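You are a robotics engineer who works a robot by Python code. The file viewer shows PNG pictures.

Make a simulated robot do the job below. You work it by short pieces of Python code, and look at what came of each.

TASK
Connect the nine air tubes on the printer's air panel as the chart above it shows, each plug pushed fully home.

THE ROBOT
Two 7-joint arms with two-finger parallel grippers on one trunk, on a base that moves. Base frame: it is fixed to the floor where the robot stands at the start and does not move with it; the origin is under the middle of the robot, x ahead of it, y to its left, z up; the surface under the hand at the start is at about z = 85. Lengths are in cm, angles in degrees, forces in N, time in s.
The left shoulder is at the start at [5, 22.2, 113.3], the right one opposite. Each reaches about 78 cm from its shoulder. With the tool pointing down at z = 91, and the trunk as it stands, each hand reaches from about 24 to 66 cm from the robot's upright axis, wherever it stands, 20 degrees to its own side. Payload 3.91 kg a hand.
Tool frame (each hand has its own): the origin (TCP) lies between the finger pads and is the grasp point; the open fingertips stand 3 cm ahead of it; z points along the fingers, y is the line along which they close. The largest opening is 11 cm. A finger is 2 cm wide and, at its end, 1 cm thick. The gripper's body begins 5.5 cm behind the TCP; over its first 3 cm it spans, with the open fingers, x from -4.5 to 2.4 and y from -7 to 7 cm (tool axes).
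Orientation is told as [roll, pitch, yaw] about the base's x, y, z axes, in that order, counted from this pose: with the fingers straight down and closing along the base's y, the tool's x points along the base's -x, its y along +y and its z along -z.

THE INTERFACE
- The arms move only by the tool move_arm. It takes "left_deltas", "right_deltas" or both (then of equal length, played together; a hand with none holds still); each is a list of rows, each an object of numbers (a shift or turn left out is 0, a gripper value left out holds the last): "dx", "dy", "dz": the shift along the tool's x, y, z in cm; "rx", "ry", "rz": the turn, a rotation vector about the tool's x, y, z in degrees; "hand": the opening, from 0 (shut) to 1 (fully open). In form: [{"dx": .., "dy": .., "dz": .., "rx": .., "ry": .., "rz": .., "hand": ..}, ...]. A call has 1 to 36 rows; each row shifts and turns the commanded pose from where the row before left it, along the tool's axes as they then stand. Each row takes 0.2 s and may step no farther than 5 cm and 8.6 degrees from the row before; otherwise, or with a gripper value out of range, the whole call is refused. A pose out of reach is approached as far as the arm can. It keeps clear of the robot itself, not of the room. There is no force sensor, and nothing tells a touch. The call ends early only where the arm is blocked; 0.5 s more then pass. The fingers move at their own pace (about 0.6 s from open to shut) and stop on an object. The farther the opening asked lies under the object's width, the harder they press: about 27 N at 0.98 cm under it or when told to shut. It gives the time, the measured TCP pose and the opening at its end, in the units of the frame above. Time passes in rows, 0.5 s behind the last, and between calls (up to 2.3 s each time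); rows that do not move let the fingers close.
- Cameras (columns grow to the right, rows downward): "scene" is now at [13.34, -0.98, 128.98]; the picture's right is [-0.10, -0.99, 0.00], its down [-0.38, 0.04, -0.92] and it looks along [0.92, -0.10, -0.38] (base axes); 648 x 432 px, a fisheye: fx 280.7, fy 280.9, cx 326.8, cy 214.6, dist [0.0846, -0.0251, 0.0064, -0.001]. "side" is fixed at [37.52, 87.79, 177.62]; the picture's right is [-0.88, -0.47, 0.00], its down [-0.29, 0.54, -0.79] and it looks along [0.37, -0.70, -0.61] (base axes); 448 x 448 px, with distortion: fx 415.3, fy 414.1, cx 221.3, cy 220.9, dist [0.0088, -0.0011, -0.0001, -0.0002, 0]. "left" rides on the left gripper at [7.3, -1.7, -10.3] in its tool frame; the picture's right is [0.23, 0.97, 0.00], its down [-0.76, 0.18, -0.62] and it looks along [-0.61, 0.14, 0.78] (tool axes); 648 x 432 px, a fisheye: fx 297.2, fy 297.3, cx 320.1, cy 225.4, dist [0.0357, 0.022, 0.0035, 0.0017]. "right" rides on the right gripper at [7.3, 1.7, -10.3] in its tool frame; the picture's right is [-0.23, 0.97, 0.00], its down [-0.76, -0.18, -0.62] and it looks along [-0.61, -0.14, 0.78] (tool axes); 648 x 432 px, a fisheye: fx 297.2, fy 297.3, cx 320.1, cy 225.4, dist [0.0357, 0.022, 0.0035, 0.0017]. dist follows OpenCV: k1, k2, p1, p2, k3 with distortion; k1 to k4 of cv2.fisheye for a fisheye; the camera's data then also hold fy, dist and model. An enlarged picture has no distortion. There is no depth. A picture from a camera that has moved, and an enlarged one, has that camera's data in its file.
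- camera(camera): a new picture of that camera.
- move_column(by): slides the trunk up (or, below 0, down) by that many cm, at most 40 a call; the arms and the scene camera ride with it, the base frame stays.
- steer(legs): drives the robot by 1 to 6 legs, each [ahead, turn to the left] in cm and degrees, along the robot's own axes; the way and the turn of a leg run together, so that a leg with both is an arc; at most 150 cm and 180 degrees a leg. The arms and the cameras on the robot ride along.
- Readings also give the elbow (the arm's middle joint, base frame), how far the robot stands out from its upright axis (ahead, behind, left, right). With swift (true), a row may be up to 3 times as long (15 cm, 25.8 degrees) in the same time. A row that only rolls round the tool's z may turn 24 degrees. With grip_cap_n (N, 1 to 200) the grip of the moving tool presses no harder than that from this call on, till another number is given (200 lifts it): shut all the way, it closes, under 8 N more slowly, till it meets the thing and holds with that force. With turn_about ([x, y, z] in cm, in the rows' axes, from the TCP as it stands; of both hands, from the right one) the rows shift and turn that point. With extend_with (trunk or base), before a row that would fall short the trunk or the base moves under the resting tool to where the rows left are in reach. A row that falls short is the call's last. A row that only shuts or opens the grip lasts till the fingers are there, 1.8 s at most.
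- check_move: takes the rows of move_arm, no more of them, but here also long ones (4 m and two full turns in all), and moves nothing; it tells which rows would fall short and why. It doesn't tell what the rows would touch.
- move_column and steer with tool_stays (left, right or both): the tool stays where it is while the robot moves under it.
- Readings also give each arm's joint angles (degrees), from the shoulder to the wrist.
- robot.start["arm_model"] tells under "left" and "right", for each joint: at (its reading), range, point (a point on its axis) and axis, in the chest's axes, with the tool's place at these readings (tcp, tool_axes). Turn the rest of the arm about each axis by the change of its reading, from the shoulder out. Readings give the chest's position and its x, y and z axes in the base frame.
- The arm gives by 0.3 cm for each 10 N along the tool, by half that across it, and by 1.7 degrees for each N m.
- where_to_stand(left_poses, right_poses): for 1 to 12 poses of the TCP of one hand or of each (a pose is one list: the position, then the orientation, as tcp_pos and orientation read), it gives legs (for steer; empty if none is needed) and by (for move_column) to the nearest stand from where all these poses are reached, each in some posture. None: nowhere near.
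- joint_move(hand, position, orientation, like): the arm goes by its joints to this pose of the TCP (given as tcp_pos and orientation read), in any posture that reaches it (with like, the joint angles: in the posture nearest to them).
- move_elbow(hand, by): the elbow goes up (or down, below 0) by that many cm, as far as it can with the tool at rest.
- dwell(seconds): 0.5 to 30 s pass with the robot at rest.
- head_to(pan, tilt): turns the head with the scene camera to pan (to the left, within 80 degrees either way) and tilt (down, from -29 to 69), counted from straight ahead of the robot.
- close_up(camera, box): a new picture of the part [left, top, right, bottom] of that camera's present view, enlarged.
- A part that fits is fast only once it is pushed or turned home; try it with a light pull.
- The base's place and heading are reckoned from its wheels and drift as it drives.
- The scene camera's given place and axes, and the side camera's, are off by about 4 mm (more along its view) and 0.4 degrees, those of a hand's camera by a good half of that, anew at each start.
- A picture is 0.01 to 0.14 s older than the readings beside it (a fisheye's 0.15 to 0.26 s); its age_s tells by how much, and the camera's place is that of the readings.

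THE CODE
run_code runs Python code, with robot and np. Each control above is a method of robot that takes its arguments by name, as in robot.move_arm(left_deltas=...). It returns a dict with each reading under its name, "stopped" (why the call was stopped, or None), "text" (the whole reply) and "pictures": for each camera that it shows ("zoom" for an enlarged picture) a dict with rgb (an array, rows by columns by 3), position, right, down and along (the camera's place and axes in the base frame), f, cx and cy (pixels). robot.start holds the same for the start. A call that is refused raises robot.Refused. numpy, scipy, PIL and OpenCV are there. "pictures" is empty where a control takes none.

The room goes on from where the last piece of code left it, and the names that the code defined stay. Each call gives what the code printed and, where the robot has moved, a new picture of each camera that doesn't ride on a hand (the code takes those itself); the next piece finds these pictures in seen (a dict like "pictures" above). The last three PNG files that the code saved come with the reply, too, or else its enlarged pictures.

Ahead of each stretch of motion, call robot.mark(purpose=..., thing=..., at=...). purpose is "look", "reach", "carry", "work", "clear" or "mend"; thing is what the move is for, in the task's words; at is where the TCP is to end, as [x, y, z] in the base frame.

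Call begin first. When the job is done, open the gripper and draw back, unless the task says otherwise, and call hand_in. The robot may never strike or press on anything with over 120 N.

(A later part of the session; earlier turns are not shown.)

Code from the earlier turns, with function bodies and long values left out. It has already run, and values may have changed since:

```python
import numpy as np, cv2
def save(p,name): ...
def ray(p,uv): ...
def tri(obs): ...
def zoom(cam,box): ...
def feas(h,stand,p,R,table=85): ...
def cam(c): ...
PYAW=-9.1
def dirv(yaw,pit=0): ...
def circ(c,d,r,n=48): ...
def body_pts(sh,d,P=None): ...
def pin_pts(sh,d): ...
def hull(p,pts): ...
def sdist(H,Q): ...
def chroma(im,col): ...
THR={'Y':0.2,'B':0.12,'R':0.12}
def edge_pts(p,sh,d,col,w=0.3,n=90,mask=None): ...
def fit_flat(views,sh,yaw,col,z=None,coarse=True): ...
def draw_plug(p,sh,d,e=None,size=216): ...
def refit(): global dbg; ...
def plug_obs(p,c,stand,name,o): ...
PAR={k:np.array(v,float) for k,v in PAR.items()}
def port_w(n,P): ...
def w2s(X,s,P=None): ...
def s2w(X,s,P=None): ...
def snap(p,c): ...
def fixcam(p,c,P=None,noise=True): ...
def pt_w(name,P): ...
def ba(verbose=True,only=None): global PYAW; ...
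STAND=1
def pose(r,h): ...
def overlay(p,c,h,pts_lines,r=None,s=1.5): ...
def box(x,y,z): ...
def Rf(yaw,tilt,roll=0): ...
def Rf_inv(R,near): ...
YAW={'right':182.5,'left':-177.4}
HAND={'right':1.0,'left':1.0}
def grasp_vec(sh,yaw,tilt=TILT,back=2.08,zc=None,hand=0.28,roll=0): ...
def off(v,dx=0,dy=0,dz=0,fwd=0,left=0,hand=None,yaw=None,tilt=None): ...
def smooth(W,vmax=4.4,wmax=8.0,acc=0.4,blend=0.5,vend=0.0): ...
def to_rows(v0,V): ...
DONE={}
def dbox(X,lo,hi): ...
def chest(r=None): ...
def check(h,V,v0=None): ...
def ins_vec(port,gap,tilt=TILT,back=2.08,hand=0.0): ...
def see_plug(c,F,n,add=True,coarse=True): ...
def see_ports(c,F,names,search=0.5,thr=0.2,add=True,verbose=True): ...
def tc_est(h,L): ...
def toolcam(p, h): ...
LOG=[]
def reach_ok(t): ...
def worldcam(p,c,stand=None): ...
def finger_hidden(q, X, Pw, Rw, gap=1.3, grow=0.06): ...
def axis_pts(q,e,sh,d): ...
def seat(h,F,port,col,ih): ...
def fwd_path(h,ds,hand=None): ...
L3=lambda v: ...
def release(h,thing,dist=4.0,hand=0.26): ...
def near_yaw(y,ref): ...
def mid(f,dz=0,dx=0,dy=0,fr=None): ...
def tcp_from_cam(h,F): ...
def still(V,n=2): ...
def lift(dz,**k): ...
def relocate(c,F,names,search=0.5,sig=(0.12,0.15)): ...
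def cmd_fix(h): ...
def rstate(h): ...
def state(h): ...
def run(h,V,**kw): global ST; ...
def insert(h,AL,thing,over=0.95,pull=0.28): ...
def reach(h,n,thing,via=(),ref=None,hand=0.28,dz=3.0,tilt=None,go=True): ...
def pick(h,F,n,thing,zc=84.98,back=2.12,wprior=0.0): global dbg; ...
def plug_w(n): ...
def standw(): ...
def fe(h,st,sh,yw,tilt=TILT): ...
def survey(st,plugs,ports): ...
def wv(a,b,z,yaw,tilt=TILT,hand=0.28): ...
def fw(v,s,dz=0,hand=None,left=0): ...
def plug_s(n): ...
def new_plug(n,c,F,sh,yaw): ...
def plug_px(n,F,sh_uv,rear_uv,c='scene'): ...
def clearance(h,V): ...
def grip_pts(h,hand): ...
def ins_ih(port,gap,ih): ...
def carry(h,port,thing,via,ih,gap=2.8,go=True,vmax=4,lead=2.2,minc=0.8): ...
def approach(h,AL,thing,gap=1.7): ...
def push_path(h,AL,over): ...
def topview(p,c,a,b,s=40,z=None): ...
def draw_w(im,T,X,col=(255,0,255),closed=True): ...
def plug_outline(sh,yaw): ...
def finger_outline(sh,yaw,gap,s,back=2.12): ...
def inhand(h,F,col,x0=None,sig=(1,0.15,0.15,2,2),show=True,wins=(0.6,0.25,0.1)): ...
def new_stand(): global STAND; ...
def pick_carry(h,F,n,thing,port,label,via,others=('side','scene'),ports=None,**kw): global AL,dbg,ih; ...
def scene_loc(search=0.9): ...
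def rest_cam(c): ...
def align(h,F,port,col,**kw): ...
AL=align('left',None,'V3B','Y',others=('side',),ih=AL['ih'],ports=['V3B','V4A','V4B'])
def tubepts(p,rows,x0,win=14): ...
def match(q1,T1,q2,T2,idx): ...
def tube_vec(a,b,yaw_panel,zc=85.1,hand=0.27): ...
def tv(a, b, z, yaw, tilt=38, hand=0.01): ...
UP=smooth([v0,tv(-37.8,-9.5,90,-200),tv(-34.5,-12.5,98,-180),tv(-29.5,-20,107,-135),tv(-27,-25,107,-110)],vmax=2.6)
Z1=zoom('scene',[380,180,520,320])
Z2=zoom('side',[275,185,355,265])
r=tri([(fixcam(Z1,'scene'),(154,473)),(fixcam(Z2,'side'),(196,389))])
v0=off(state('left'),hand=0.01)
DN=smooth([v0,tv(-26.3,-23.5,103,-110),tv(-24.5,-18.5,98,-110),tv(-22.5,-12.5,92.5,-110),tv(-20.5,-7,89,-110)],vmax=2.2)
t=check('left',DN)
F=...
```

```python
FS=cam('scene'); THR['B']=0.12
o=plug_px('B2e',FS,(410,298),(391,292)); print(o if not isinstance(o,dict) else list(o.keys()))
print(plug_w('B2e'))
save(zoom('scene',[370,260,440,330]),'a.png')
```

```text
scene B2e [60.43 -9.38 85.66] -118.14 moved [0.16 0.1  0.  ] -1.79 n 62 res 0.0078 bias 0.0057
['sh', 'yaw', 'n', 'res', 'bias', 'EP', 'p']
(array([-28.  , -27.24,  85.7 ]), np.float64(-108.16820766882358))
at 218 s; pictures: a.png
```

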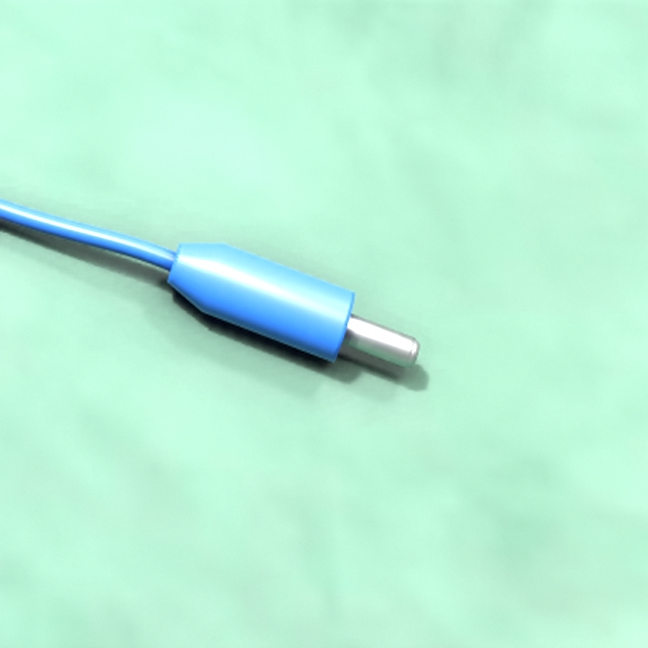

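```python
v0=state('left')
robot.mark(purpose='clear',thing='last blue air tube',at=L3(off(v0,dz=1.0)))
run('left',[off(v0,hand=0.27),off(v0,dz=1.0,hand=0.27)])
F=reach('left','B2e','last blue air tube, second plug',via=[mid(0.4,2.0)],ref=-120,dz=2.8,hand=0.27)
if F is not None:
    save(F,'a.png'); o=see_plug('left',F,'B2e',add=False)
```

```text
left t 218.6 at [  71.96   10.33   92.04 -120.06   37.8    -0.08] err [ 0.02 -0.05 -0.13 -0.07 -0.2  -0.07] gap 3.02 q [71.0, 69.2, -79.6, 108.0, -64.8, 65.8, -64.8] chest [27.05, 8.31, 113.52]
rows 8 min clear panel/table/plugs/other hand [11.76 -0.03  9.13 41.77] at [0 7 0 6]
every row is in reach
left t 220.5 at [  61.92   -6.48   90.57 -118.42   37.9    -0.16] err [ 0.01  0.13 -0.18 -0.28 -0.1  -0.16] gap 3.02 q [74.8, 41.0, -87.9, 113.7, -88.2, 52.2, -25.5] chest [27.06, 8.31, 113.51]
left B2e [ 59.25 -10.56  85.66] -112.27 moved [-1.17 -1.18  0.  ] 5.87 n 31 res 0.0052 bias 0.0008
at 221 s; pictures: scene, side, a.png
```

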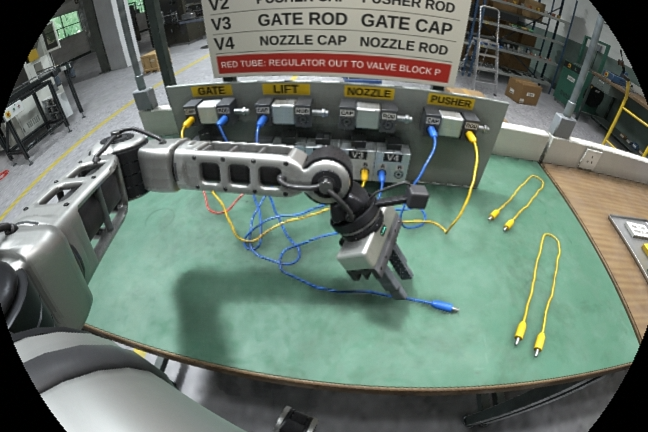

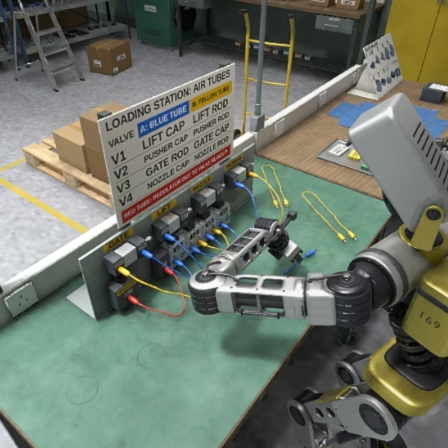

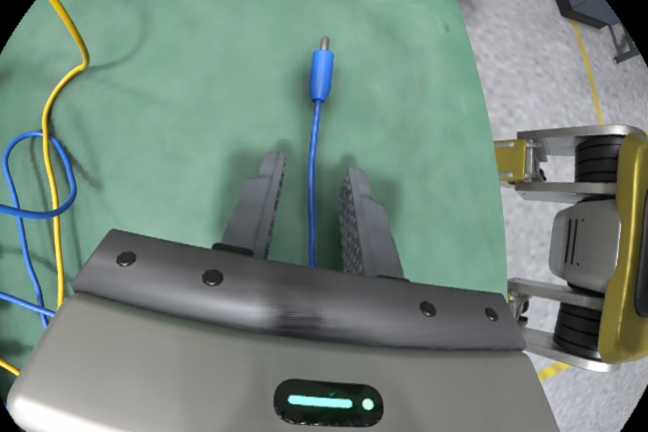

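```python
FS=cam('scene'); F=cam('left')
o=plug_px('B2f',FS,(451,309),(433,303))
o=see_plug('left',F,'B2f',add=False)
print(plug_w('B2f'))
FS=cam('scene'); 
ST=robot.dwell(0.5) if False else None
print(plug_s('B2f'))
save(draw_plug(o['p'],o['sh'],dirv(o['yaw']),o['EP'],400) if False else o['p'],'a.png')
save(zoom('scene',[410,270,480,340]),'b.png')
```

```text
scene B2f [ 57.48 -16.02  85.66] -113.42 moved [ 0.15 -0.05  0.  ] 5.06 n 85 res 0.0059 bias 0.0049
left B2f [ 57.43 -16.    85.66] -113.63 moved [-0.06  0.02  0.  ] -0.2 n 86 res 0.0038 bias -0.0038
(array([-29.75, -34.28,  85.7 ]), np.float64(-103.45350331597817))
(array([ 57.48, -16.02,  85.66]), np.float64(-113.42391674675173))
at 221 s; pictures: a.png, b.png
```

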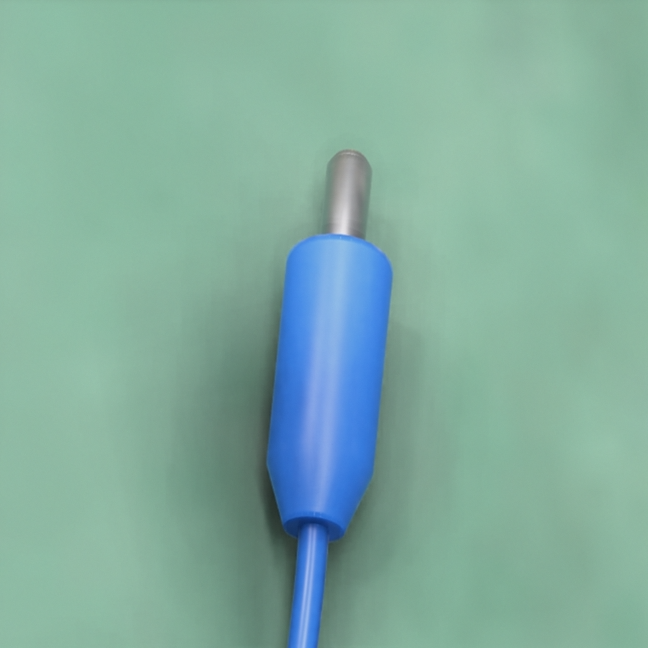

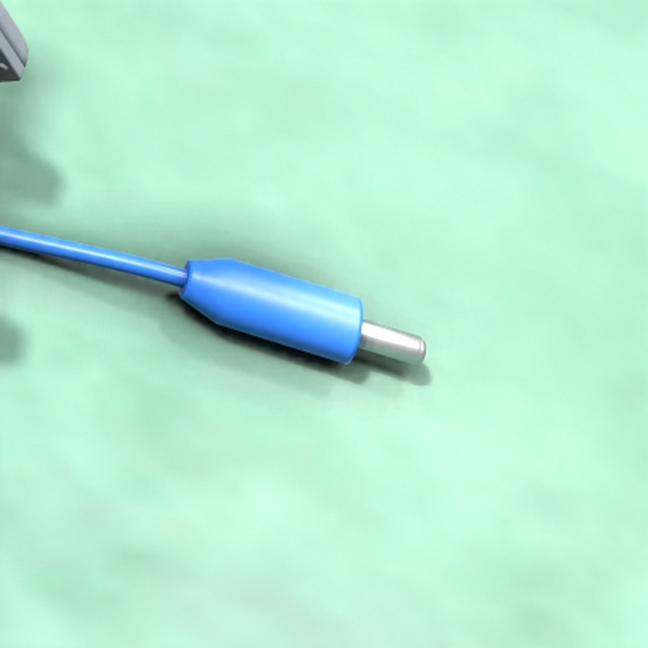

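```python
F=reach('left','B2f','last blue air tube, second plug',via=[],ref=-120,dz=2.2,hand=0.27)
if F is not None:
    o=see_plug('left',F,'B2f',add=False)
    if np.linalg.norm(o['sh'][:2]-plug_s('B2f')[0][:2])<0.5 and o['n']>50:
        VIA=[lift(5),wv(-22,-27,100,-65,37,0),wv(-13,-16.5,105,-14,38,0)]
        F=pick_carry('left',F,'B2f','last blue air tube, second plug','NC','blue air tube to NOZZLE CAP',VIA,others=('side',))
    else: save(F,'a.png')
```

```text
Traceback (most recent call last):
  File "code97", line 1, in <module>
    F=reach('left','B2f','last blue air tube, second plug',via=[],ref=-120,dz=2.2,hand=0.27)
  File "code36", line 34, in reach
    sh,yw=plug_s(n); v0=state(h); yw=near_yaw(yw,v0[3] if ref is None else ref)
                        ~~~~~^^^
  File "code36", line 6, in state
    key=(h,len(LOG),ST['time'])
                    ~~^^^^^^^^
TypeError: 'NoneType' object is not subscriptable
at 221 s; pictures: none, as the robot has not moved
```

```python
print(type(LOG),len(LOG),type(LOG[-1]))
x=LOG[-1]
print(list(x.keys()) if isinstance(x,dict) else [type(y) for y in x])
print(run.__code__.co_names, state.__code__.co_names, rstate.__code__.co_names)
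```

```text
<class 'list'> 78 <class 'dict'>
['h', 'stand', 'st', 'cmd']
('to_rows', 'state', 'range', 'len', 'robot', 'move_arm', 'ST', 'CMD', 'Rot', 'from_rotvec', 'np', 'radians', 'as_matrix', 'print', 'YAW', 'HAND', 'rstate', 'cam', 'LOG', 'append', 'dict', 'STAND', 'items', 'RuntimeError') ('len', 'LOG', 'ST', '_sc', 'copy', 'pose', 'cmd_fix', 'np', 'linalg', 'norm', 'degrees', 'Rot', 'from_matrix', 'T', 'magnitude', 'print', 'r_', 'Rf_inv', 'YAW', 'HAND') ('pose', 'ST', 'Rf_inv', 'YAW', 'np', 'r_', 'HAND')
at 221 s; pictures: none, as the robot has not moved
```

```python
st=LOG[-1]['st']; print(type(st), list(st.keys())[:40] if isinstance(st,dict) else st)
ST=st
print(ST['time'],state('left'),rstate('left'))
F=reach('left','B2f','last blue air tube, second plug',via=[],ref=-120,dz=2.2,hand=0.27)
if F is not None:
    o=see_plug('left',F,'B2f',add=False)
    if np.linalg.norm(o['sh'][:2]-plug_s('B2f')[0][:2])<0.5 and o['n']>50:
        VIA=[lift(5),wv(-22,-27,100,-65,37,0),wv(-13,-16.5,105,-14,38,0)]
        F=pick_carry('left',F,'B2f','last blue air tube, second plug','NC','blue air tube to NOZZLE CAP',VIA,others=('side',))
    else: save(F,'a.png')
```

```text
<class 'dict'> ['stopped', 'text', 'time', 'left_tcp_pos', 'left_orientation', 'left_finger_gap', 'left_joint angles', 'left_elbow', 'right_tcp_pos', 'right_orientation', 'right_finger_gap', 'right_joint angles', 'right_elbow', "left joints allow a turn about the tool's z of", 'trunk travel left (down, up)', 'robot x, y, heading', 'stands out', 'chest position', 'chest axes', 'head pan, tilt']
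220.5 [  61.9    -6.61   90.74 -118.15   37.97   -0.02    0.27] [  61.92   -6.48   90.57 -118.42   37.9    -0.16    0.27]
rows 5 min clear panel/table/plugs/other hand [18.92 -0.03 17.51 35.19] at [0 4 0 3]
every row is in reach
left t 221.8 at [  58.78  -12.85   90.02 -113.26   38.2    -0.08] err [ 0.05  0.29 -0.13  0.16  0.2  -0.08] gap 3.02 q [74.7, 28.2, -89.6, 109.9, -100.3, 50.2, -7.5] chest [27.06, 8.31, 113.51]
left B2f [ 57.48 -15.9   85.66] -113.55 moved [-0.    0.12  0.  ] -0.13 n 86 res 0.0018 bias -0.0018
left B2f [ 57.48 -15.9   85.66] -113.56 moved [-0.    0.12  0.  ] -0.13 n 86 res 0.002 bias -0.002
left t 223.3 at [  58.81  -12.99   87.98 -113.26   38.1    -0.08] err [ 0.04  0.16  0.08  0.3   0.1  -0.08] gap 1.23 q [72.5, 28.0, -90.8, 108.3, -102.0, 48.6, -8.8] chest [27.04, 8.34, 113.51]
in hand: ahead,left,up,yaw,pitch [ 2.37 -0.03  0.59 -0.17 -0.56] n 134 res 0.27
rows 18 min clear panel/table/plugs/other hand [-0.21  1.54 10.51 35.24] at [17  0 17  0]
every row is in reach
clear [ 3.59  1.54 10.66 35.24] [16  0 16  0]
left t 227.3 at [ 84.05  -0.47 104.07  -9.86  38.    -0.08] err [-0.04  0.02 -0.08 -0.06  0.   -0.08] gap 1.23 q [94.0, 37.1, -84.3, 101.0, -122.5, 89.7, 77.7] chest [27.09, 8.19, 113.34]
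left LR 0.63 [-0.01 -0.06  0.2 ] | left NC 0.63 [0.02 0.13 0.17] | left NR 0.67 [0.05 0.26 0.14] | 
camera shift [ 0.08  0.14 -0.1  -0.04  0.05 -0.05]
in hand: ahead,left,up,yaw,pitch [ 2.37 -0.05  0.61 -0.96  0.35] n 130 res 0.27
hand camera: shoulder [-2.91  0.06  0.06] tip [-1.51  0.03  0.06] yaw,pitch [-0.94  0.1 ]
all cameras: shoulder [-2.89  0.05  0.  ] tip [-1.49  0.03  0.  ] yaw,pitch [-0.81 -0.06] n [128, 19]
at 227 s; pictures: scene, side, a.png, b.png
```

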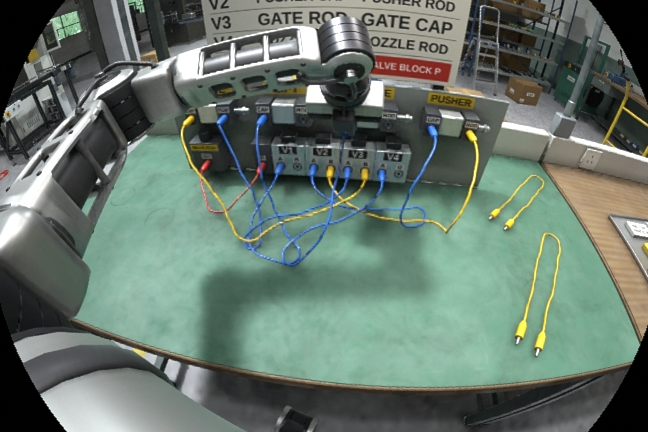

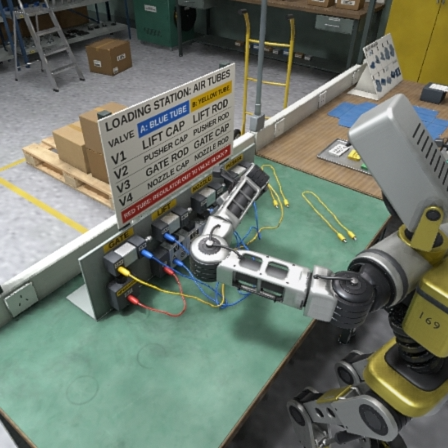

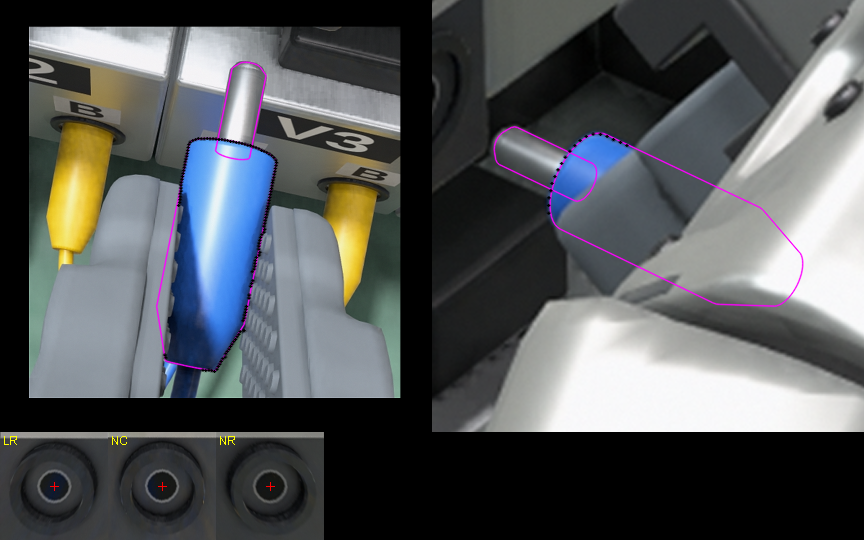

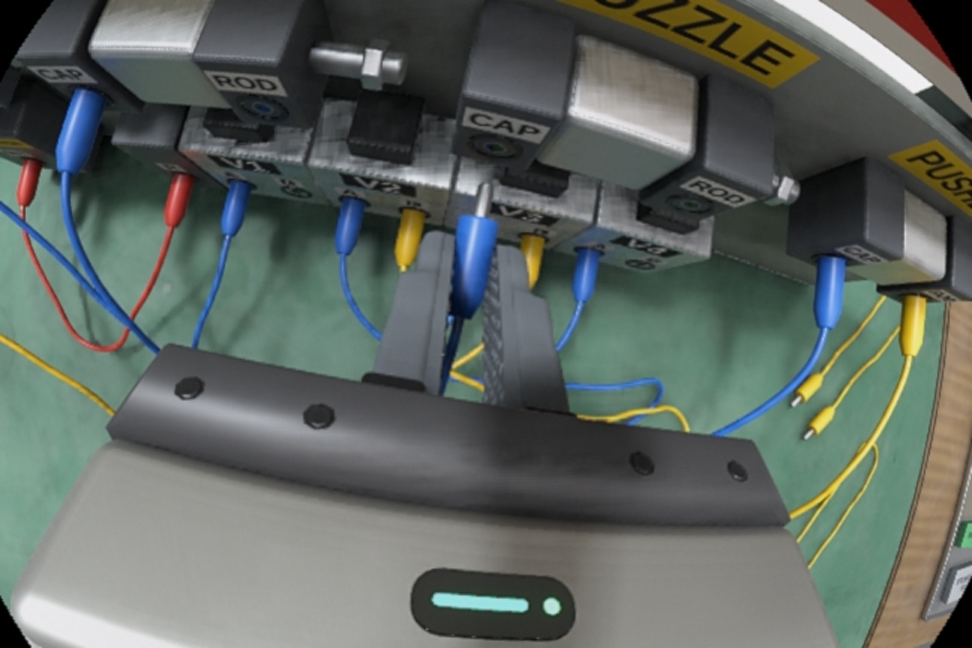

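```python
F,Zs=insert('left',AL,'blue air tube to NOZZLE CAP',over=0.9); DONE['NC']='B'; save(Zs,'a.png')
```

```text
left t 229.9 at [ 87.07  -0.96 104.16  -9.84  38.2    0.08] err [ 0.41  0.03  0.03 -0.04  0.21  0.08] gap 1.22 q [93.6, 35.4, -84.2, 94.4, -123.3, 87.0, 73.6] chest [27.23, 8.24, 113.28]
hand is 0.12 cm from home pose (command -0.28 )
at 230 s; pictures: scene, side, a.png
```

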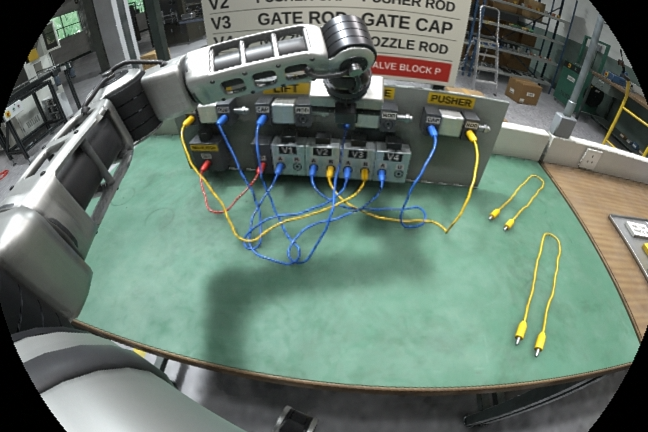

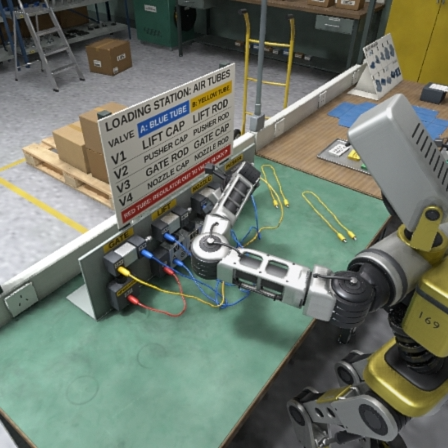

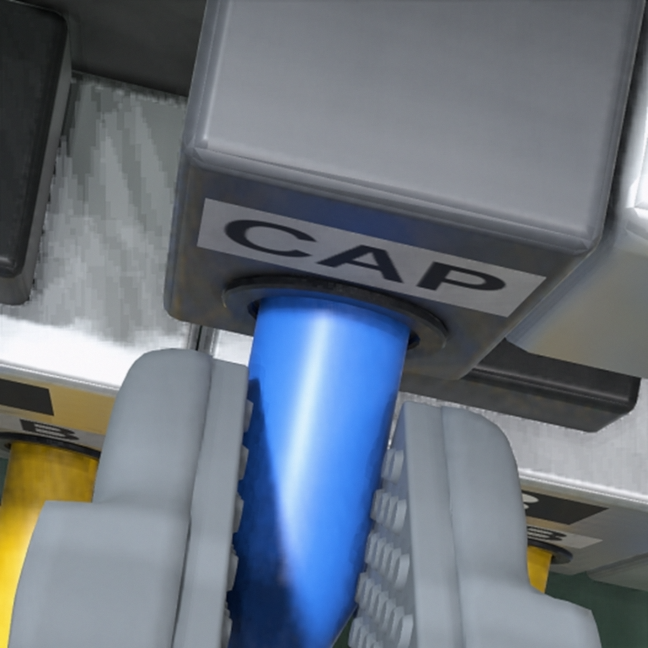

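```python
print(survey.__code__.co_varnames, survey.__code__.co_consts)
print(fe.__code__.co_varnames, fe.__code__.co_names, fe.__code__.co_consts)
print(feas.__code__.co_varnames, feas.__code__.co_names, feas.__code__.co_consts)
print(standw(), ST['head pan, tilt'], ST['stands out'], ST['robot x, y, heading'])
for n in ['Y3a','Y3b','Y2a','Y2b']: print(n,plug_w(n))
try:
    survey(np.array([-59,-17,18,113.4]),['Y3a','Y3b','Y2a','Y2b'],['V1B','LR','V4B','NR'])
except Exception as e: print(repr(e))
```

```text
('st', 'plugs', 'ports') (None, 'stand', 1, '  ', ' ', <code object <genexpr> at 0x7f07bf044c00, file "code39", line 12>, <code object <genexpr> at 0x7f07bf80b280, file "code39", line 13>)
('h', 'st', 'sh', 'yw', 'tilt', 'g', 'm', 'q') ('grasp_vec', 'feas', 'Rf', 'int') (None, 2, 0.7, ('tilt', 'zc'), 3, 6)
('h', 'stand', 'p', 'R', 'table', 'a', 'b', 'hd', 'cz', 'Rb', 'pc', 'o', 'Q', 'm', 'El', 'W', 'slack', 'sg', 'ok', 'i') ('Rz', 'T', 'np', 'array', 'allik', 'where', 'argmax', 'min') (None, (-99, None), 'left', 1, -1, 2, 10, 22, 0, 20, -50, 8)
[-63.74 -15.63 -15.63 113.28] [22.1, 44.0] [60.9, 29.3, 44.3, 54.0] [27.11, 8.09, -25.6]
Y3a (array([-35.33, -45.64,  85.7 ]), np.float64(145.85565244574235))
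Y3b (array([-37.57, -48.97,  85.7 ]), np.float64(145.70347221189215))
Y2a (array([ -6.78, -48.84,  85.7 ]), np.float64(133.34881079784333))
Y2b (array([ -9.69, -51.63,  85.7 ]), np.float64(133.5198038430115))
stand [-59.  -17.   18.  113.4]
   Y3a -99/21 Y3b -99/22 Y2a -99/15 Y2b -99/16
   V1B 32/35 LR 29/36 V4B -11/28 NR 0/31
at 230 s; pictures: none, as the robot has not moved
```

```python
for st in [(-63.8,-15.6,-15.6),(-63.8,-15.6,5),(-63.8,-15.6,15),(-63.8,-15.6,25),(-60,-16,5),(-60,-16,12),(-60,-16,20),(-58,-16,12),(-58,-16,20)]:
    st=np.array(list(st)+[113.4])
    survey(st,['Y3a','Y3b','Y2a','Y2b'],['V1B','LR','V4B','NR'])
    print('    second plug cases', [ (yw,fe('right',st,np.array([a,b,85.7]),yw)) for a,b,yw in [(-35,-44,-130),(-35,-46,-170),(-33,-42,-110),(-38,-50,170),(-12,-52,170),(-14,-52,-150),(-12,-52,100)]])
```

```text
stand [-63.8 -15.6 -15.6 113.4]
   Y3a -99/26 Y3b -99/25 Y2a -99/-99 Y2b -99/-99
   V1B 40/-99 LR 41/-99 V4B 35/25 NR 39/19
    second plug cases [(-130, 19), (-170, 20), (-110, 20), (170, 20), (170, -99), (-150, -99), (100, -99)]
stand [-63.8 -15.6   5.  113.4]
   Y3a -99/26 Y3b -99/31 Y2a -99/-99 Y2b -99/-99
   V1B 44/15 LR 41/20 V4B -1/48 NR 9/43
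    second plug cases [(-130, 17), (-170, 18), (-110, 18), (170, 21), (170, -99), (-150, 12), (100, 15)]
stand [-63.8 -15.6  15.  113.4]
   Y3a -99/33 Y3b -99/33 Y2a -99/-99 Y2b -99/-99
   V1B 27/32 LR 25/35 V4B -99/41 NR -12/40
    second plug cases [(-130, 14), (-170, 24), (-110, 14), (170, 31), (170, -99), (-150, 24), (100, 28)]
stand [-63.8 -15.6  25.  113.4]
   Y3a -99/29 Y3b -99/31 Y2a -99/-99 Y2b -99/-99
   V1B 10/39 LR 7/36 V4B -99/32 NR -99/34
    second plug cases [(-130, 10), (-170, 24), (-110, 6), (170, 27), (170, 9), (-150, 30), (100, 34)]
stand [-60.  -16.    5.  113.4]
   Y3a -99/30 Y3b -99/30 Y2a -99/-99 Y2b -99/-99
   V1B 48/18 LR 45/22 V4B 6/42 NR 15/41
    second plug cases [(-130, 17), (-170, 19), (-110, 15), (170, 28), (170, -99), (-150, 13), (100, 32)]
stand [-60.  -16.   12.  113.4]
   Y3a -99/27 Y3b -99/27 Y2a -99/-99 Y2b -99/5
   V1B 38/29 LR 35/32 V4B -5/35 NR 4/38
    second plug cases [(-130, 11), (-170, 23), (-110, 9), (170, 24), (170, 11), (-150, 17), (100, 32)]
stand [-60.  -16.   20.  113.4]
   Y3a -99/23 Y3b -99/25 Y2a -99/8 Y2b -99/14
   V1B 26/38 LR 24/36 V4B -99/28 NR -8/30
    second plug cases [(-130, 5), (-170, 18), (-110, 3), (170, 21), (170, 17), (-150, 22), (100, 39)]
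stand [-58.  -16.   12.  113.4]
   Y3a -99/23 Y3b -99/23 Y2a -99/8 Y2b -99/15
   V1B 40/30 LR 38/32 V4B -1/31 NR 7/34
    second plug cases [(-130, 7), (-170, 19), (-110, 5), (170, 21), (170, 16), (-150, 16), (100, 34)]
stand [-58.  -16.   20.  113.4]
   Y3a -99/20 Y3b -99/21 Y2a -99/17 Y2b -99/17
   V1B 29/36 LR 26/35 V4B -15/23 NR -4/26
    second plug cases [(-130, 2), (-170, 14), (-110, -99), (170, 18), (170, 20), (-150, 21), (100, 42)]
at 230 s; pictures: none, as the robot has not moved
```

```python
for st in [(-58.5,-16.5,14),(-58.5,-16.5,17),(-59,-17,18),(-58,-17,15)]:
    st=np.array(list(st)+[113.4])
    survey(st,['Y3a','Y3b','Y2a','Y2b'],['V1B','LR','V4B','NR'])
    for h in ['left','right']:
        print('   ',h, [ (yw,fe(h,st,np.array([a,b,85.7]),yw)) for a,b,yw in [(-35,-44,-130),(-35,-46,-170),(-33,-42,-110),(-36,-40,-140),(-38,-50,170),(-30,-48,-120)]])
print(state('left'), s2w(state('left')[:3],STAND), s2w(state('right')[:3],STAND), ST['left_elbow'], ST['right_elbow'])
```

```text
stand [-58.5 -16.5  14.  113.4]
   Y3a -99/22 Y3b -99/23 Y2a -99/10 Y2b -99/16
   V1B 38/31 LR 35/34 V4B -4/30 NR 4/33
    left [(-130, -7), (-170, -99), (-110, 2), (-140, -3), (170, -99), (-120, -17)]
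    right [(-130, 7), (-170, 18), (-110, 5), (-140, 10), (170, 20), (-120, 12)]
stand [-58.5 -16.5  17.  113.4]
   Y3a -99/21 Y3b -99/22 Y2a -99/15 Y2b -99/16
   V1B 33/35 LR 31/36 V4B -9/27 NR 0/30
    left [(-130, -11), (-170, -99), (-110, 0), (-140, -7), (170, -99), (-120, -21)]
    right [(-130, 5), (-170, 16), (-110, 3), (-140, 7), (170, 19), (-120, 10)]
stand [-59.  -17.   18.  113.4]
   Y3a -99/21 Y3b -99/22 Y2a -99/15 Y2b -99/16
   V1B 32/35 LR 29/36 V4B -11/28 NR 0/31
    left [(-130, -11), (-170, -99), (-110, 0), (-140, -7), (170, -99), (-120, -22)]
    right [(-130, 5), (-170, 17), (-110, 3), (-140, 8), (170, 19), (-120, 10)]
stand [-58.  -17.   15.  113.4]
   Y3a -99/20 Y3b -99/21 Y2a -99/16 Y2b -99/17
   V1B 38/32 LR 35/34 V4B -3/28 NR 5/32
    left [(-130, -7), (-170, -99), (-110, 3), (-140, -3), (170, -99), (-120, -16)]
    right [(-130, 6), (-170, 16), (-110, 4), (-140, 8), (170, 18), (-120, 10)]
[ 86.66  -0.99 104.13  -9.8   37.99  -0.     0.  ] [ -3.62 -14.43 104.13] [-52.42 -62.62 105.85] [70.67, 29.43, 115.23] [-3.25, -29.69, 114.37]
at 230 s; pictures: none, as the robot has not moved
```

```python
survey(np.array([-57.9,-15.5,17.4,113.4]),['Y3a','Y3b','Y2a','Y2b'],['V1B','LR','V4B','NR'])
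survey(np.array([-58.2,-17.1,15.5,113.4]),['Y3a','Y3b','Y2a','Y2b'],['V1B','LR','V4B','NR'])
F=release('left','blue air tube to NOZZLE CAP',dist=5)
v0=state('left')
PK=wv(-29.4,18.4,106,-55,30,0.26)
V=smooth([v0,wv(-15,-10,109,-8,36,0.26),wv(-23,5,108,-32,33,0.26),PK])
t=check('left',V)
if reach_ok(t):
    robot.mark(purpose='clear',thing='blue air tube to NOZZLE CAP',at=L3(PK))
    run('left',V)
    print(ST['stands out'],ST['left_elbow'])
```

```text
stand [-57.9 -15.5  17.4 113.4]
   Y3a -99/21 Y3b -99/23 Y2a -99/15 Y2b -99/16
   V1B 32/37 LR 29/35 V4B -11/25 NR -1/28
stand [-58.2 -17.1  15.5 113.4]
   Y3a -99/20 Y3b -99/21 Y2a -99/16 Y2b -99/17
   V1B 37/32 LR 34/34 V4B -4/28 NR 4/32
left t 231.4 at [ 83.95  -0.53 108.34  -9.8   38.3    0.  ] err [ 0.   -0.01 -0.04 -0.    0.31  0.  ] gap 2.83 q [97.8, 36.0, -81.3, 99.4, -119.2, 93.7, 75.2] chest [27.13, 8.23, 113.38]
rows 12 min clear panel/table/plugs/other hand [ 5.36 17.9   4.55 52.12] at [ 0 11  0  0]
every row is in reach
left t 234.2 at [ 66.88  35.94 106.16 -64.95  30.3   -0.09] err [-0.07  0.13  0.16  0.02  0.3  -0.09] gap 2.83 q [101.1, 124.0, -74.8, 126.4, -63.0, 88.0, -32.3] chest [27.13, 8.36, 113.2]
[29.3, 29.3, 54.1, 54.1] [38.93, 55.47, 110.99]
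at 234 s; pictures: scene, side
```

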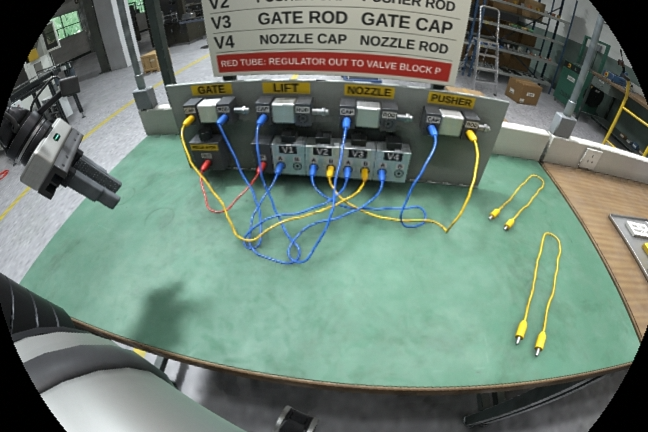

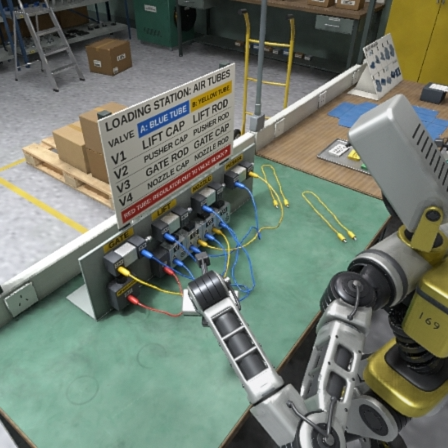

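```python
FS=cam('scene')
for n in ['Y3a','Y3b','Y2a','Y2b']: see_plug('scene',FS,n,add=False)
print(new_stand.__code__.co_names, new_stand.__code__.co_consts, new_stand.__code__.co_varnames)
robot.mark(purpose='reach',thing='yellow air tubes',at=L3(w2s(np.array([-23,-48,106.]),STAND)))
r=robot.steer(legs=[[6,33]]); print(r['stopped'],r['robot x, y, heading'])
ST=robot.head_to(pan=-24,tilt=44)
print(ST['text'])
```

```text
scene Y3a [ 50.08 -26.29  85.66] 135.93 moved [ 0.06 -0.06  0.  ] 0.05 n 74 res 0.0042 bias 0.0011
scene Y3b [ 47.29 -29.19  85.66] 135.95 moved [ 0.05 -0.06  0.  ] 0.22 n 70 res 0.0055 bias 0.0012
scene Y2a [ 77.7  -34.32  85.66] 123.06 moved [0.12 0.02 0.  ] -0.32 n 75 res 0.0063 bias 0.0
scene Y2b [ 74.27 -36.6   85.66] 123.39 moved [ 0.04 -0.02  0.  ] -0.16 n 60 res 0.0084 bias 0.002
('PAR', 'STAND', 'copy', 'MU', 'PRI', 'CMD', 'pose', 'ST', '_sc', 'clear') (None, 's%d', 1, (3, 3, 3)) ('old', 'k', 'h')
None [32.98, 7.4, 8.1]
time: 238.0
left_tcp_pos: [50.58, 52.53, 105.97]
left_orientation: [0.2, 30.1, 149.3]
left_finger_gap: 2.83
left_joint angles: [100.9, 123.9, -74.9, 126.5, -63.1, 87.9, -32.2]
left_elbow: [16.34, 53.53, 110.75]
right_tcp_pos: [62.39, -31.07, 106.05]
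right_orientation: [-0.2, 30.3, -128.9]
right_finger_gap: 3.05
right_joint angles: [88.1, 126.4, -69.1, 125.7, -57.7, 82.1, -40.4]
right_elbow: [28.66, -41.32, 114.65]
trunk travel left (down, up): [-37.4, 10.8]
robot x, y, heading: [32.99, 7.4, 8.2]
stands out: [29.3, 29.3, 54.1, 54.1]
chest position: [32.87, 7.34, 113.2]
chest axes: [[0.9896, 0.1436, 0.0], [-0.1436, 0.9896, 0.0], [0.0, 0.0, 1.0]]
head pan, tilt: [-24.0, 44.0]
at 238 s; pictures: scene, side, 925_zoom.png, 926_zoom.png, 927_zoom.png
```

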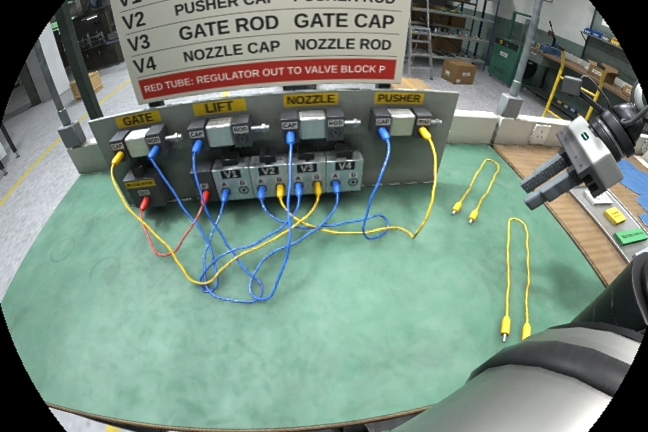

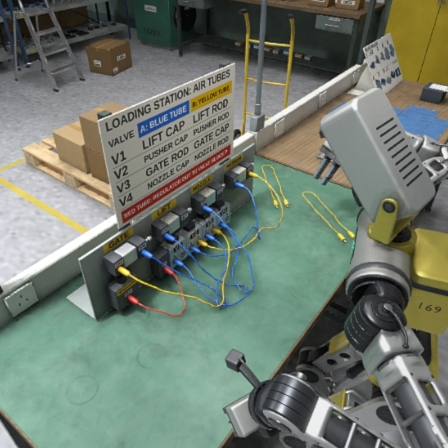

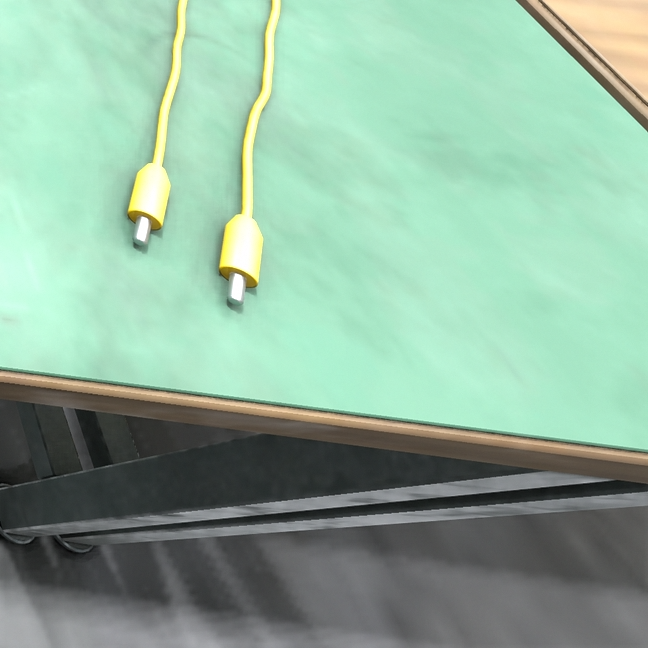

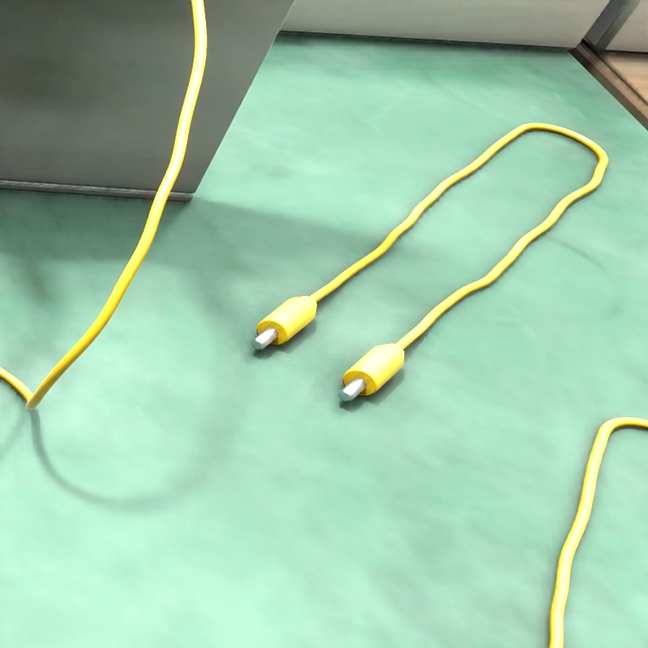

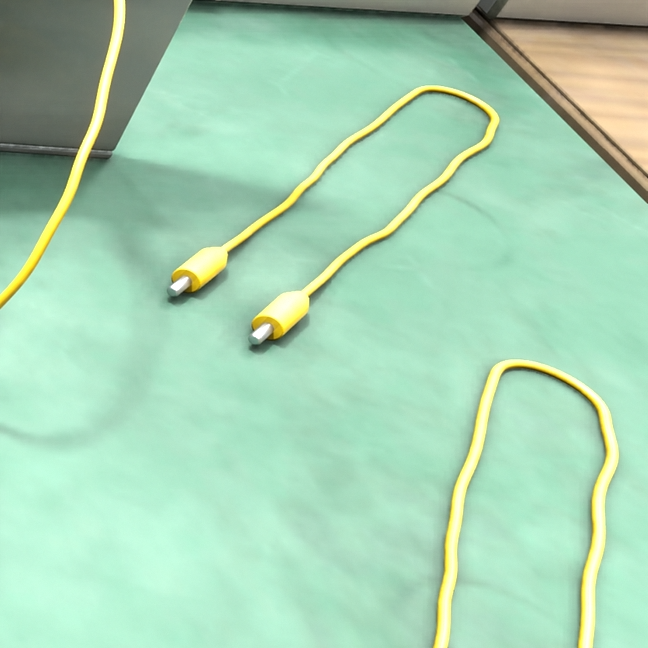

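```python
new_stand()
print(STAND, YAW, HAND)
FS=cam('scene')
r=see_ports('scene',FS,['V1B','V4B','LR','NR'],search=1.3,thr=0.5)
for n in ['Y3a','Y2a','Y2b']: o=see_plug('scene',FS,n,add=True)
ba(0,only=lambda k:k=='s%d'%STAND)
print(PAR['s%d'%STAND], PYAW, standw())
r=see_ports('scene',FS,['V1B','V4B','LR','NR'],search=0.5,thr=0.5,add=False)
for n in ['Y3a','Y2a','Y2b']: o=see_plug('scene',FS,n,add=False)
print(state('right'), state('left'))
```

```text
3 {'right': np.float64(45.51935260159445), 'left': np.float64(-64.97041343077356)} {'right': np.float64(0.28), 'left': np.float64(0.26)}
scene V1B 0.58 [ 0.12  0.71 -0.06] | scene V4B 0.62 [0.13 0.74 0.16] | scene LR 0.65 [ 0.12  0.71 -0.03] | scene NR 0.64 [0.13 0.72 0.08] | 
scene Y3a [ 50.51 -26.07  85.66] 136.68 moved [0.49 0.16 0.  ] 0.79 n 79 res 0.0048 bias -0.0009
scene Y2a [ 78.24 -33.75  85.66] 123.67 moved [0.65 0.59 0.  ] 0.3 n 78 res 0.0075 bias -0.0005
scene Y2b [ 74.85 -36.08  85.66] 124.2 moved [0.62 0.5  0.  ] 0.65 n 68 res 0.0086 bias -0.0004
[92.71 13.31 -9.23] -9.228838754877419 [-58.11 -15.5   17.43 113.2 ]
scene V1B 0.58 [-0.   -0.01  0.  ] | scene V4B 0.61 [ 0.    0.   -0.02] | scene LR 0.65 [0.   0.01 0.02] | scene NR 0.63 [0.   0.01 0.01] | 
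scene Y3a [ 50.52 -26.06  85.66] 136.55 moved [-0.  0.  0.] -0.07 n 78 res 0.0057 bias -0.0028
scene Y2a [ 78.25 -33.75  85.66] 123.74 moved [0.06 0.06 0.  ] -0.38 n 79 res 0.009 bias -0.0006
scene Y2b [ 74.86 -36.08  85.66] 124.18 moved [-0.01  0.01  0.  ] -0.11 n 67 res 0.0097 bias 0.0005
[ 62.39 -31.07 106.05  51.2   30.3    0.17   0.28] [ 50.58  52.53 105.97 -30.8   30.1   -0.17   0.26]
at 238 s; pictures: 943_zoom.png, 944_zoom.png, 945_zoom.png
```

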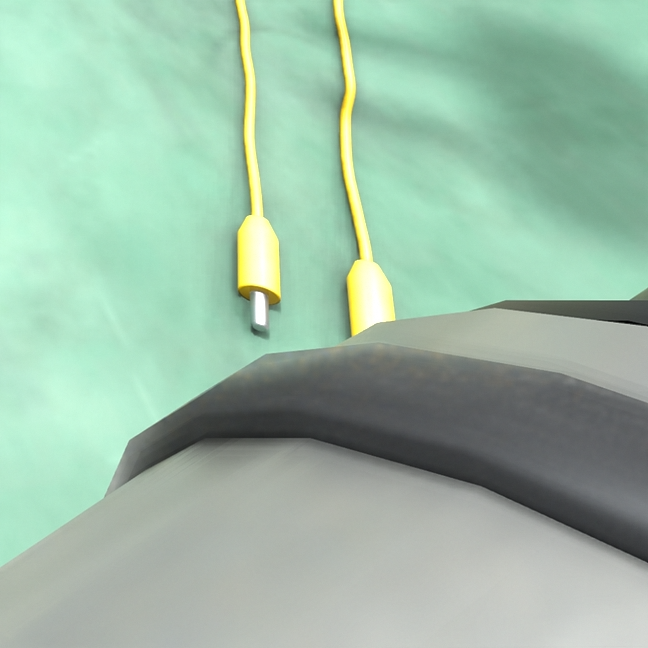

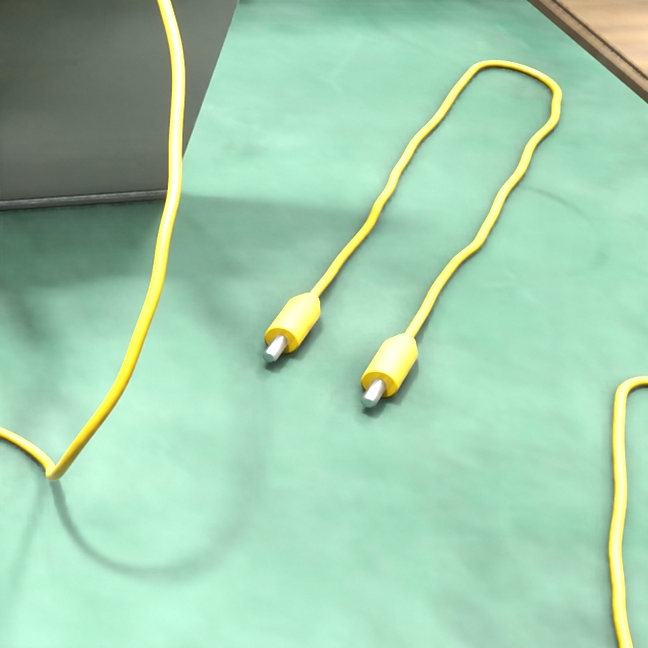

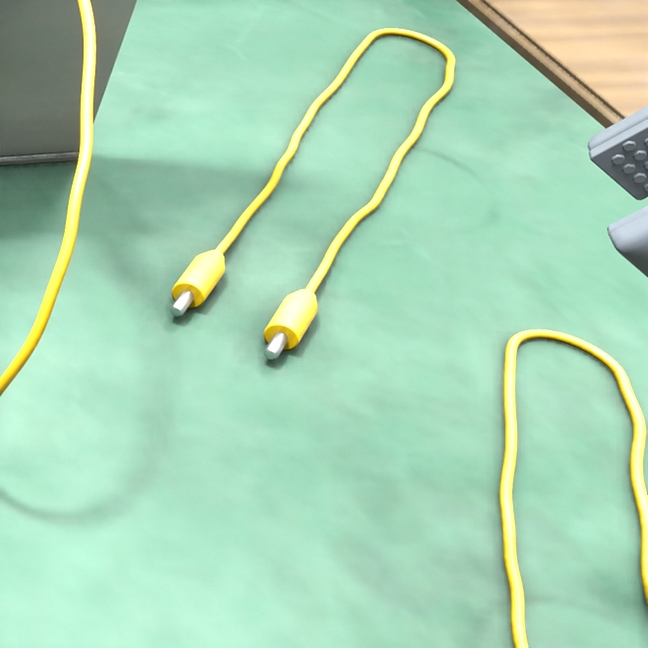

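```python
Za=zoom('scene',[170,125,360,315]); Zb=zoom('side',[150,195,270,315])
save(Za,'a.png'); save(Zb,'b.png')
```

```text
at 238 s; pictures: a.png, b.png
```

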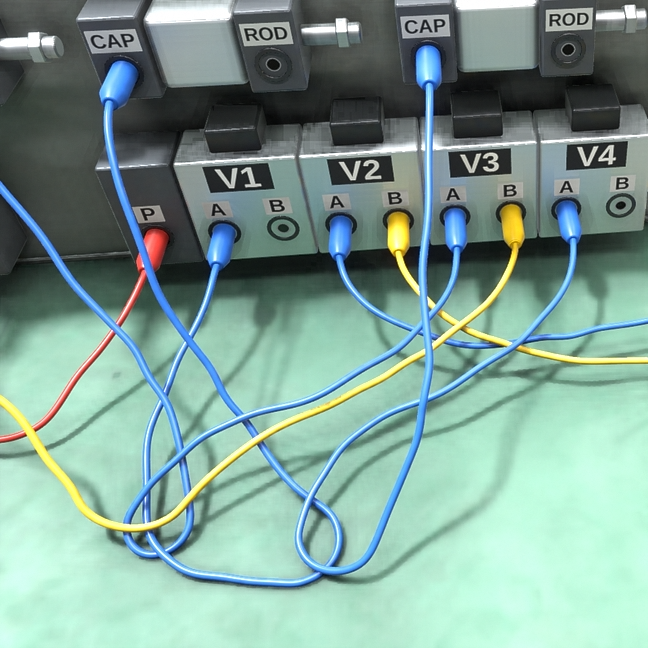

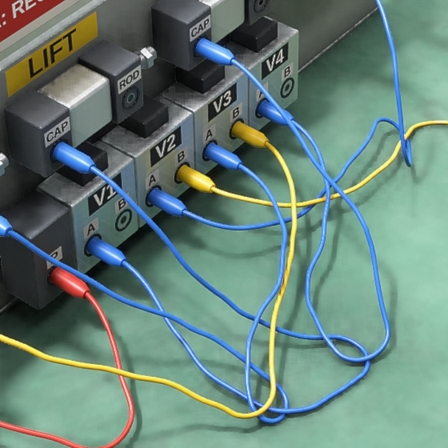

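```python
qa=worldcam(Za,'scene',STAND); qb=worldcam(Zb,'side',STAND)
print(qa['position'],qb['position'])
def dens(P,n=30):
    P=np.array(P,float); return np.vstack([np.linspace(P[i],P[i+1],n) for i in range(len(P)-1)])
def strand(pa,pb):
    B=dens(pb)
    for uv in pa:
        d1=np.ravel(ray(qa,uv)); best=None
        for w in B:
            d2=np.ravel(ray(qb,w)); o1=np.array(qa['position']); o2=np.array(qb['position'])
            t=np.linalg.lstsq(np.array([d1,-d2]).T,o2-o1,rcond=None)[0]; P1=o1+t[0]*d1; e=np.linalg.norm(P1-o2-t[1]*d2)
            if best is None or e<best[0]: best=(e,P1)
        print(uv,best[1].round(1),round(best[0],2))
print('NC'); strand([(429,90),(428,150),(427,220),(425,300),(429,370),(415,440),(390,505),(365,560)],[(235,62),(260,85),(292,120),(312,145),(330,180),(360,215),(373,255),(385,320),(385,345)])
print('LC'); strand([(108,105),(112,160),(135,235),(160,295),(195,350),(240,415),(290,480)],[(92,165),(120,190),(150,225),(185,265),(230,305),(280,332),(330,338)])
```

```text
[-45.94 -15.35 125.77] [-66.64  64.75 177.51]
NC
(429, 90) [ -4.  -14.4 101.9] 0.02
(428, 150) [ -7.6 -14.1 100.4] 0.02
(427, 220) [-11.  -13.8  98.5] 0.03
(425, 300) [-14.  -13.4  95.6] 0.05
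(429, 370) [-16.9 -13.4  93.6] 0.0
(415, 440) [-19.2 -12.4  90.9] 0.01
(390, 505) [-21.2 -10.8  88.3] 0.03
(365, 560) [-22.7  -9.3  85.9] 0.02
LC
(108, 105) [ -4.    2.5 102. ] 0.02
(112, 160) [ -6.6   2.2 100.3] 0.05
(135, 235) [-9.1  1.5 97.2] 0.01
(160, 295) [-11.    0.6  94.6] 0.05
(195, 350) [-12.5  -0.7  91.8] 0.06
(240, 415) [-14.8  -2.7  88.8] 0.01
(290, 480) [-18.   -5.3  86.8] 0.01
at 238 s; pictures: none, as the robot has not moved
```

```python
F=reach('right','Y3a','third yellow air tube, first plug',via=[mid(0.55,3.0)],ref=140,dz=2.8,hand=0.27)
if F is not None:
    save(F,'a.png'); o=see_plug('right',F,'Y3a',add=False)
    VIA=[lift(5),wv(-27,-40,97,135,37,0),wv(-21,-25,100,100,36,0),wv(-18,-13,100.5,55,36,0),wv(-13,-5,98,10,38,0)]
    sh,yw=plug_s('Y3a'); g=grasp_vec(sh,near_yaw(yw,140),hand=0)
    V=smooth([g,off(g,dz=5)]+VIA[1:]+[ins_vec('V1B',2.8)])
    print(len(V)); check('right',V,g)
```

```text
rows 14 min clear panel/table/plugs/other hand [20.53 -0.03 18.03 74.18] at [13 13  0 12]
every row is in reach
right t 241.1 at [ 52.74 -28.37  90.57 136.46  38.     0.08] err [-0.07 -0.15 -0.18 -0.17  0.    0.08] gap 3.05 q [85.0, 115.1, -102.1, 124.1, -64.9, 94.8, -121.6] chest [32.93, 7.32, 112.69]
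right Y3a [ 50.49 -25.98  85.66] 136.66 moved [-0.03  0.09  0.  ] 0.04 n 86 res 0.0011 bias -0.0001
23
rows 23 min clear panel/table/plugs/other hand [ 3.3   1.67  1.4  38.15] at [22  0 22 20]
every row is in reach
at 241 s; pictures: scene, side, a.png
```

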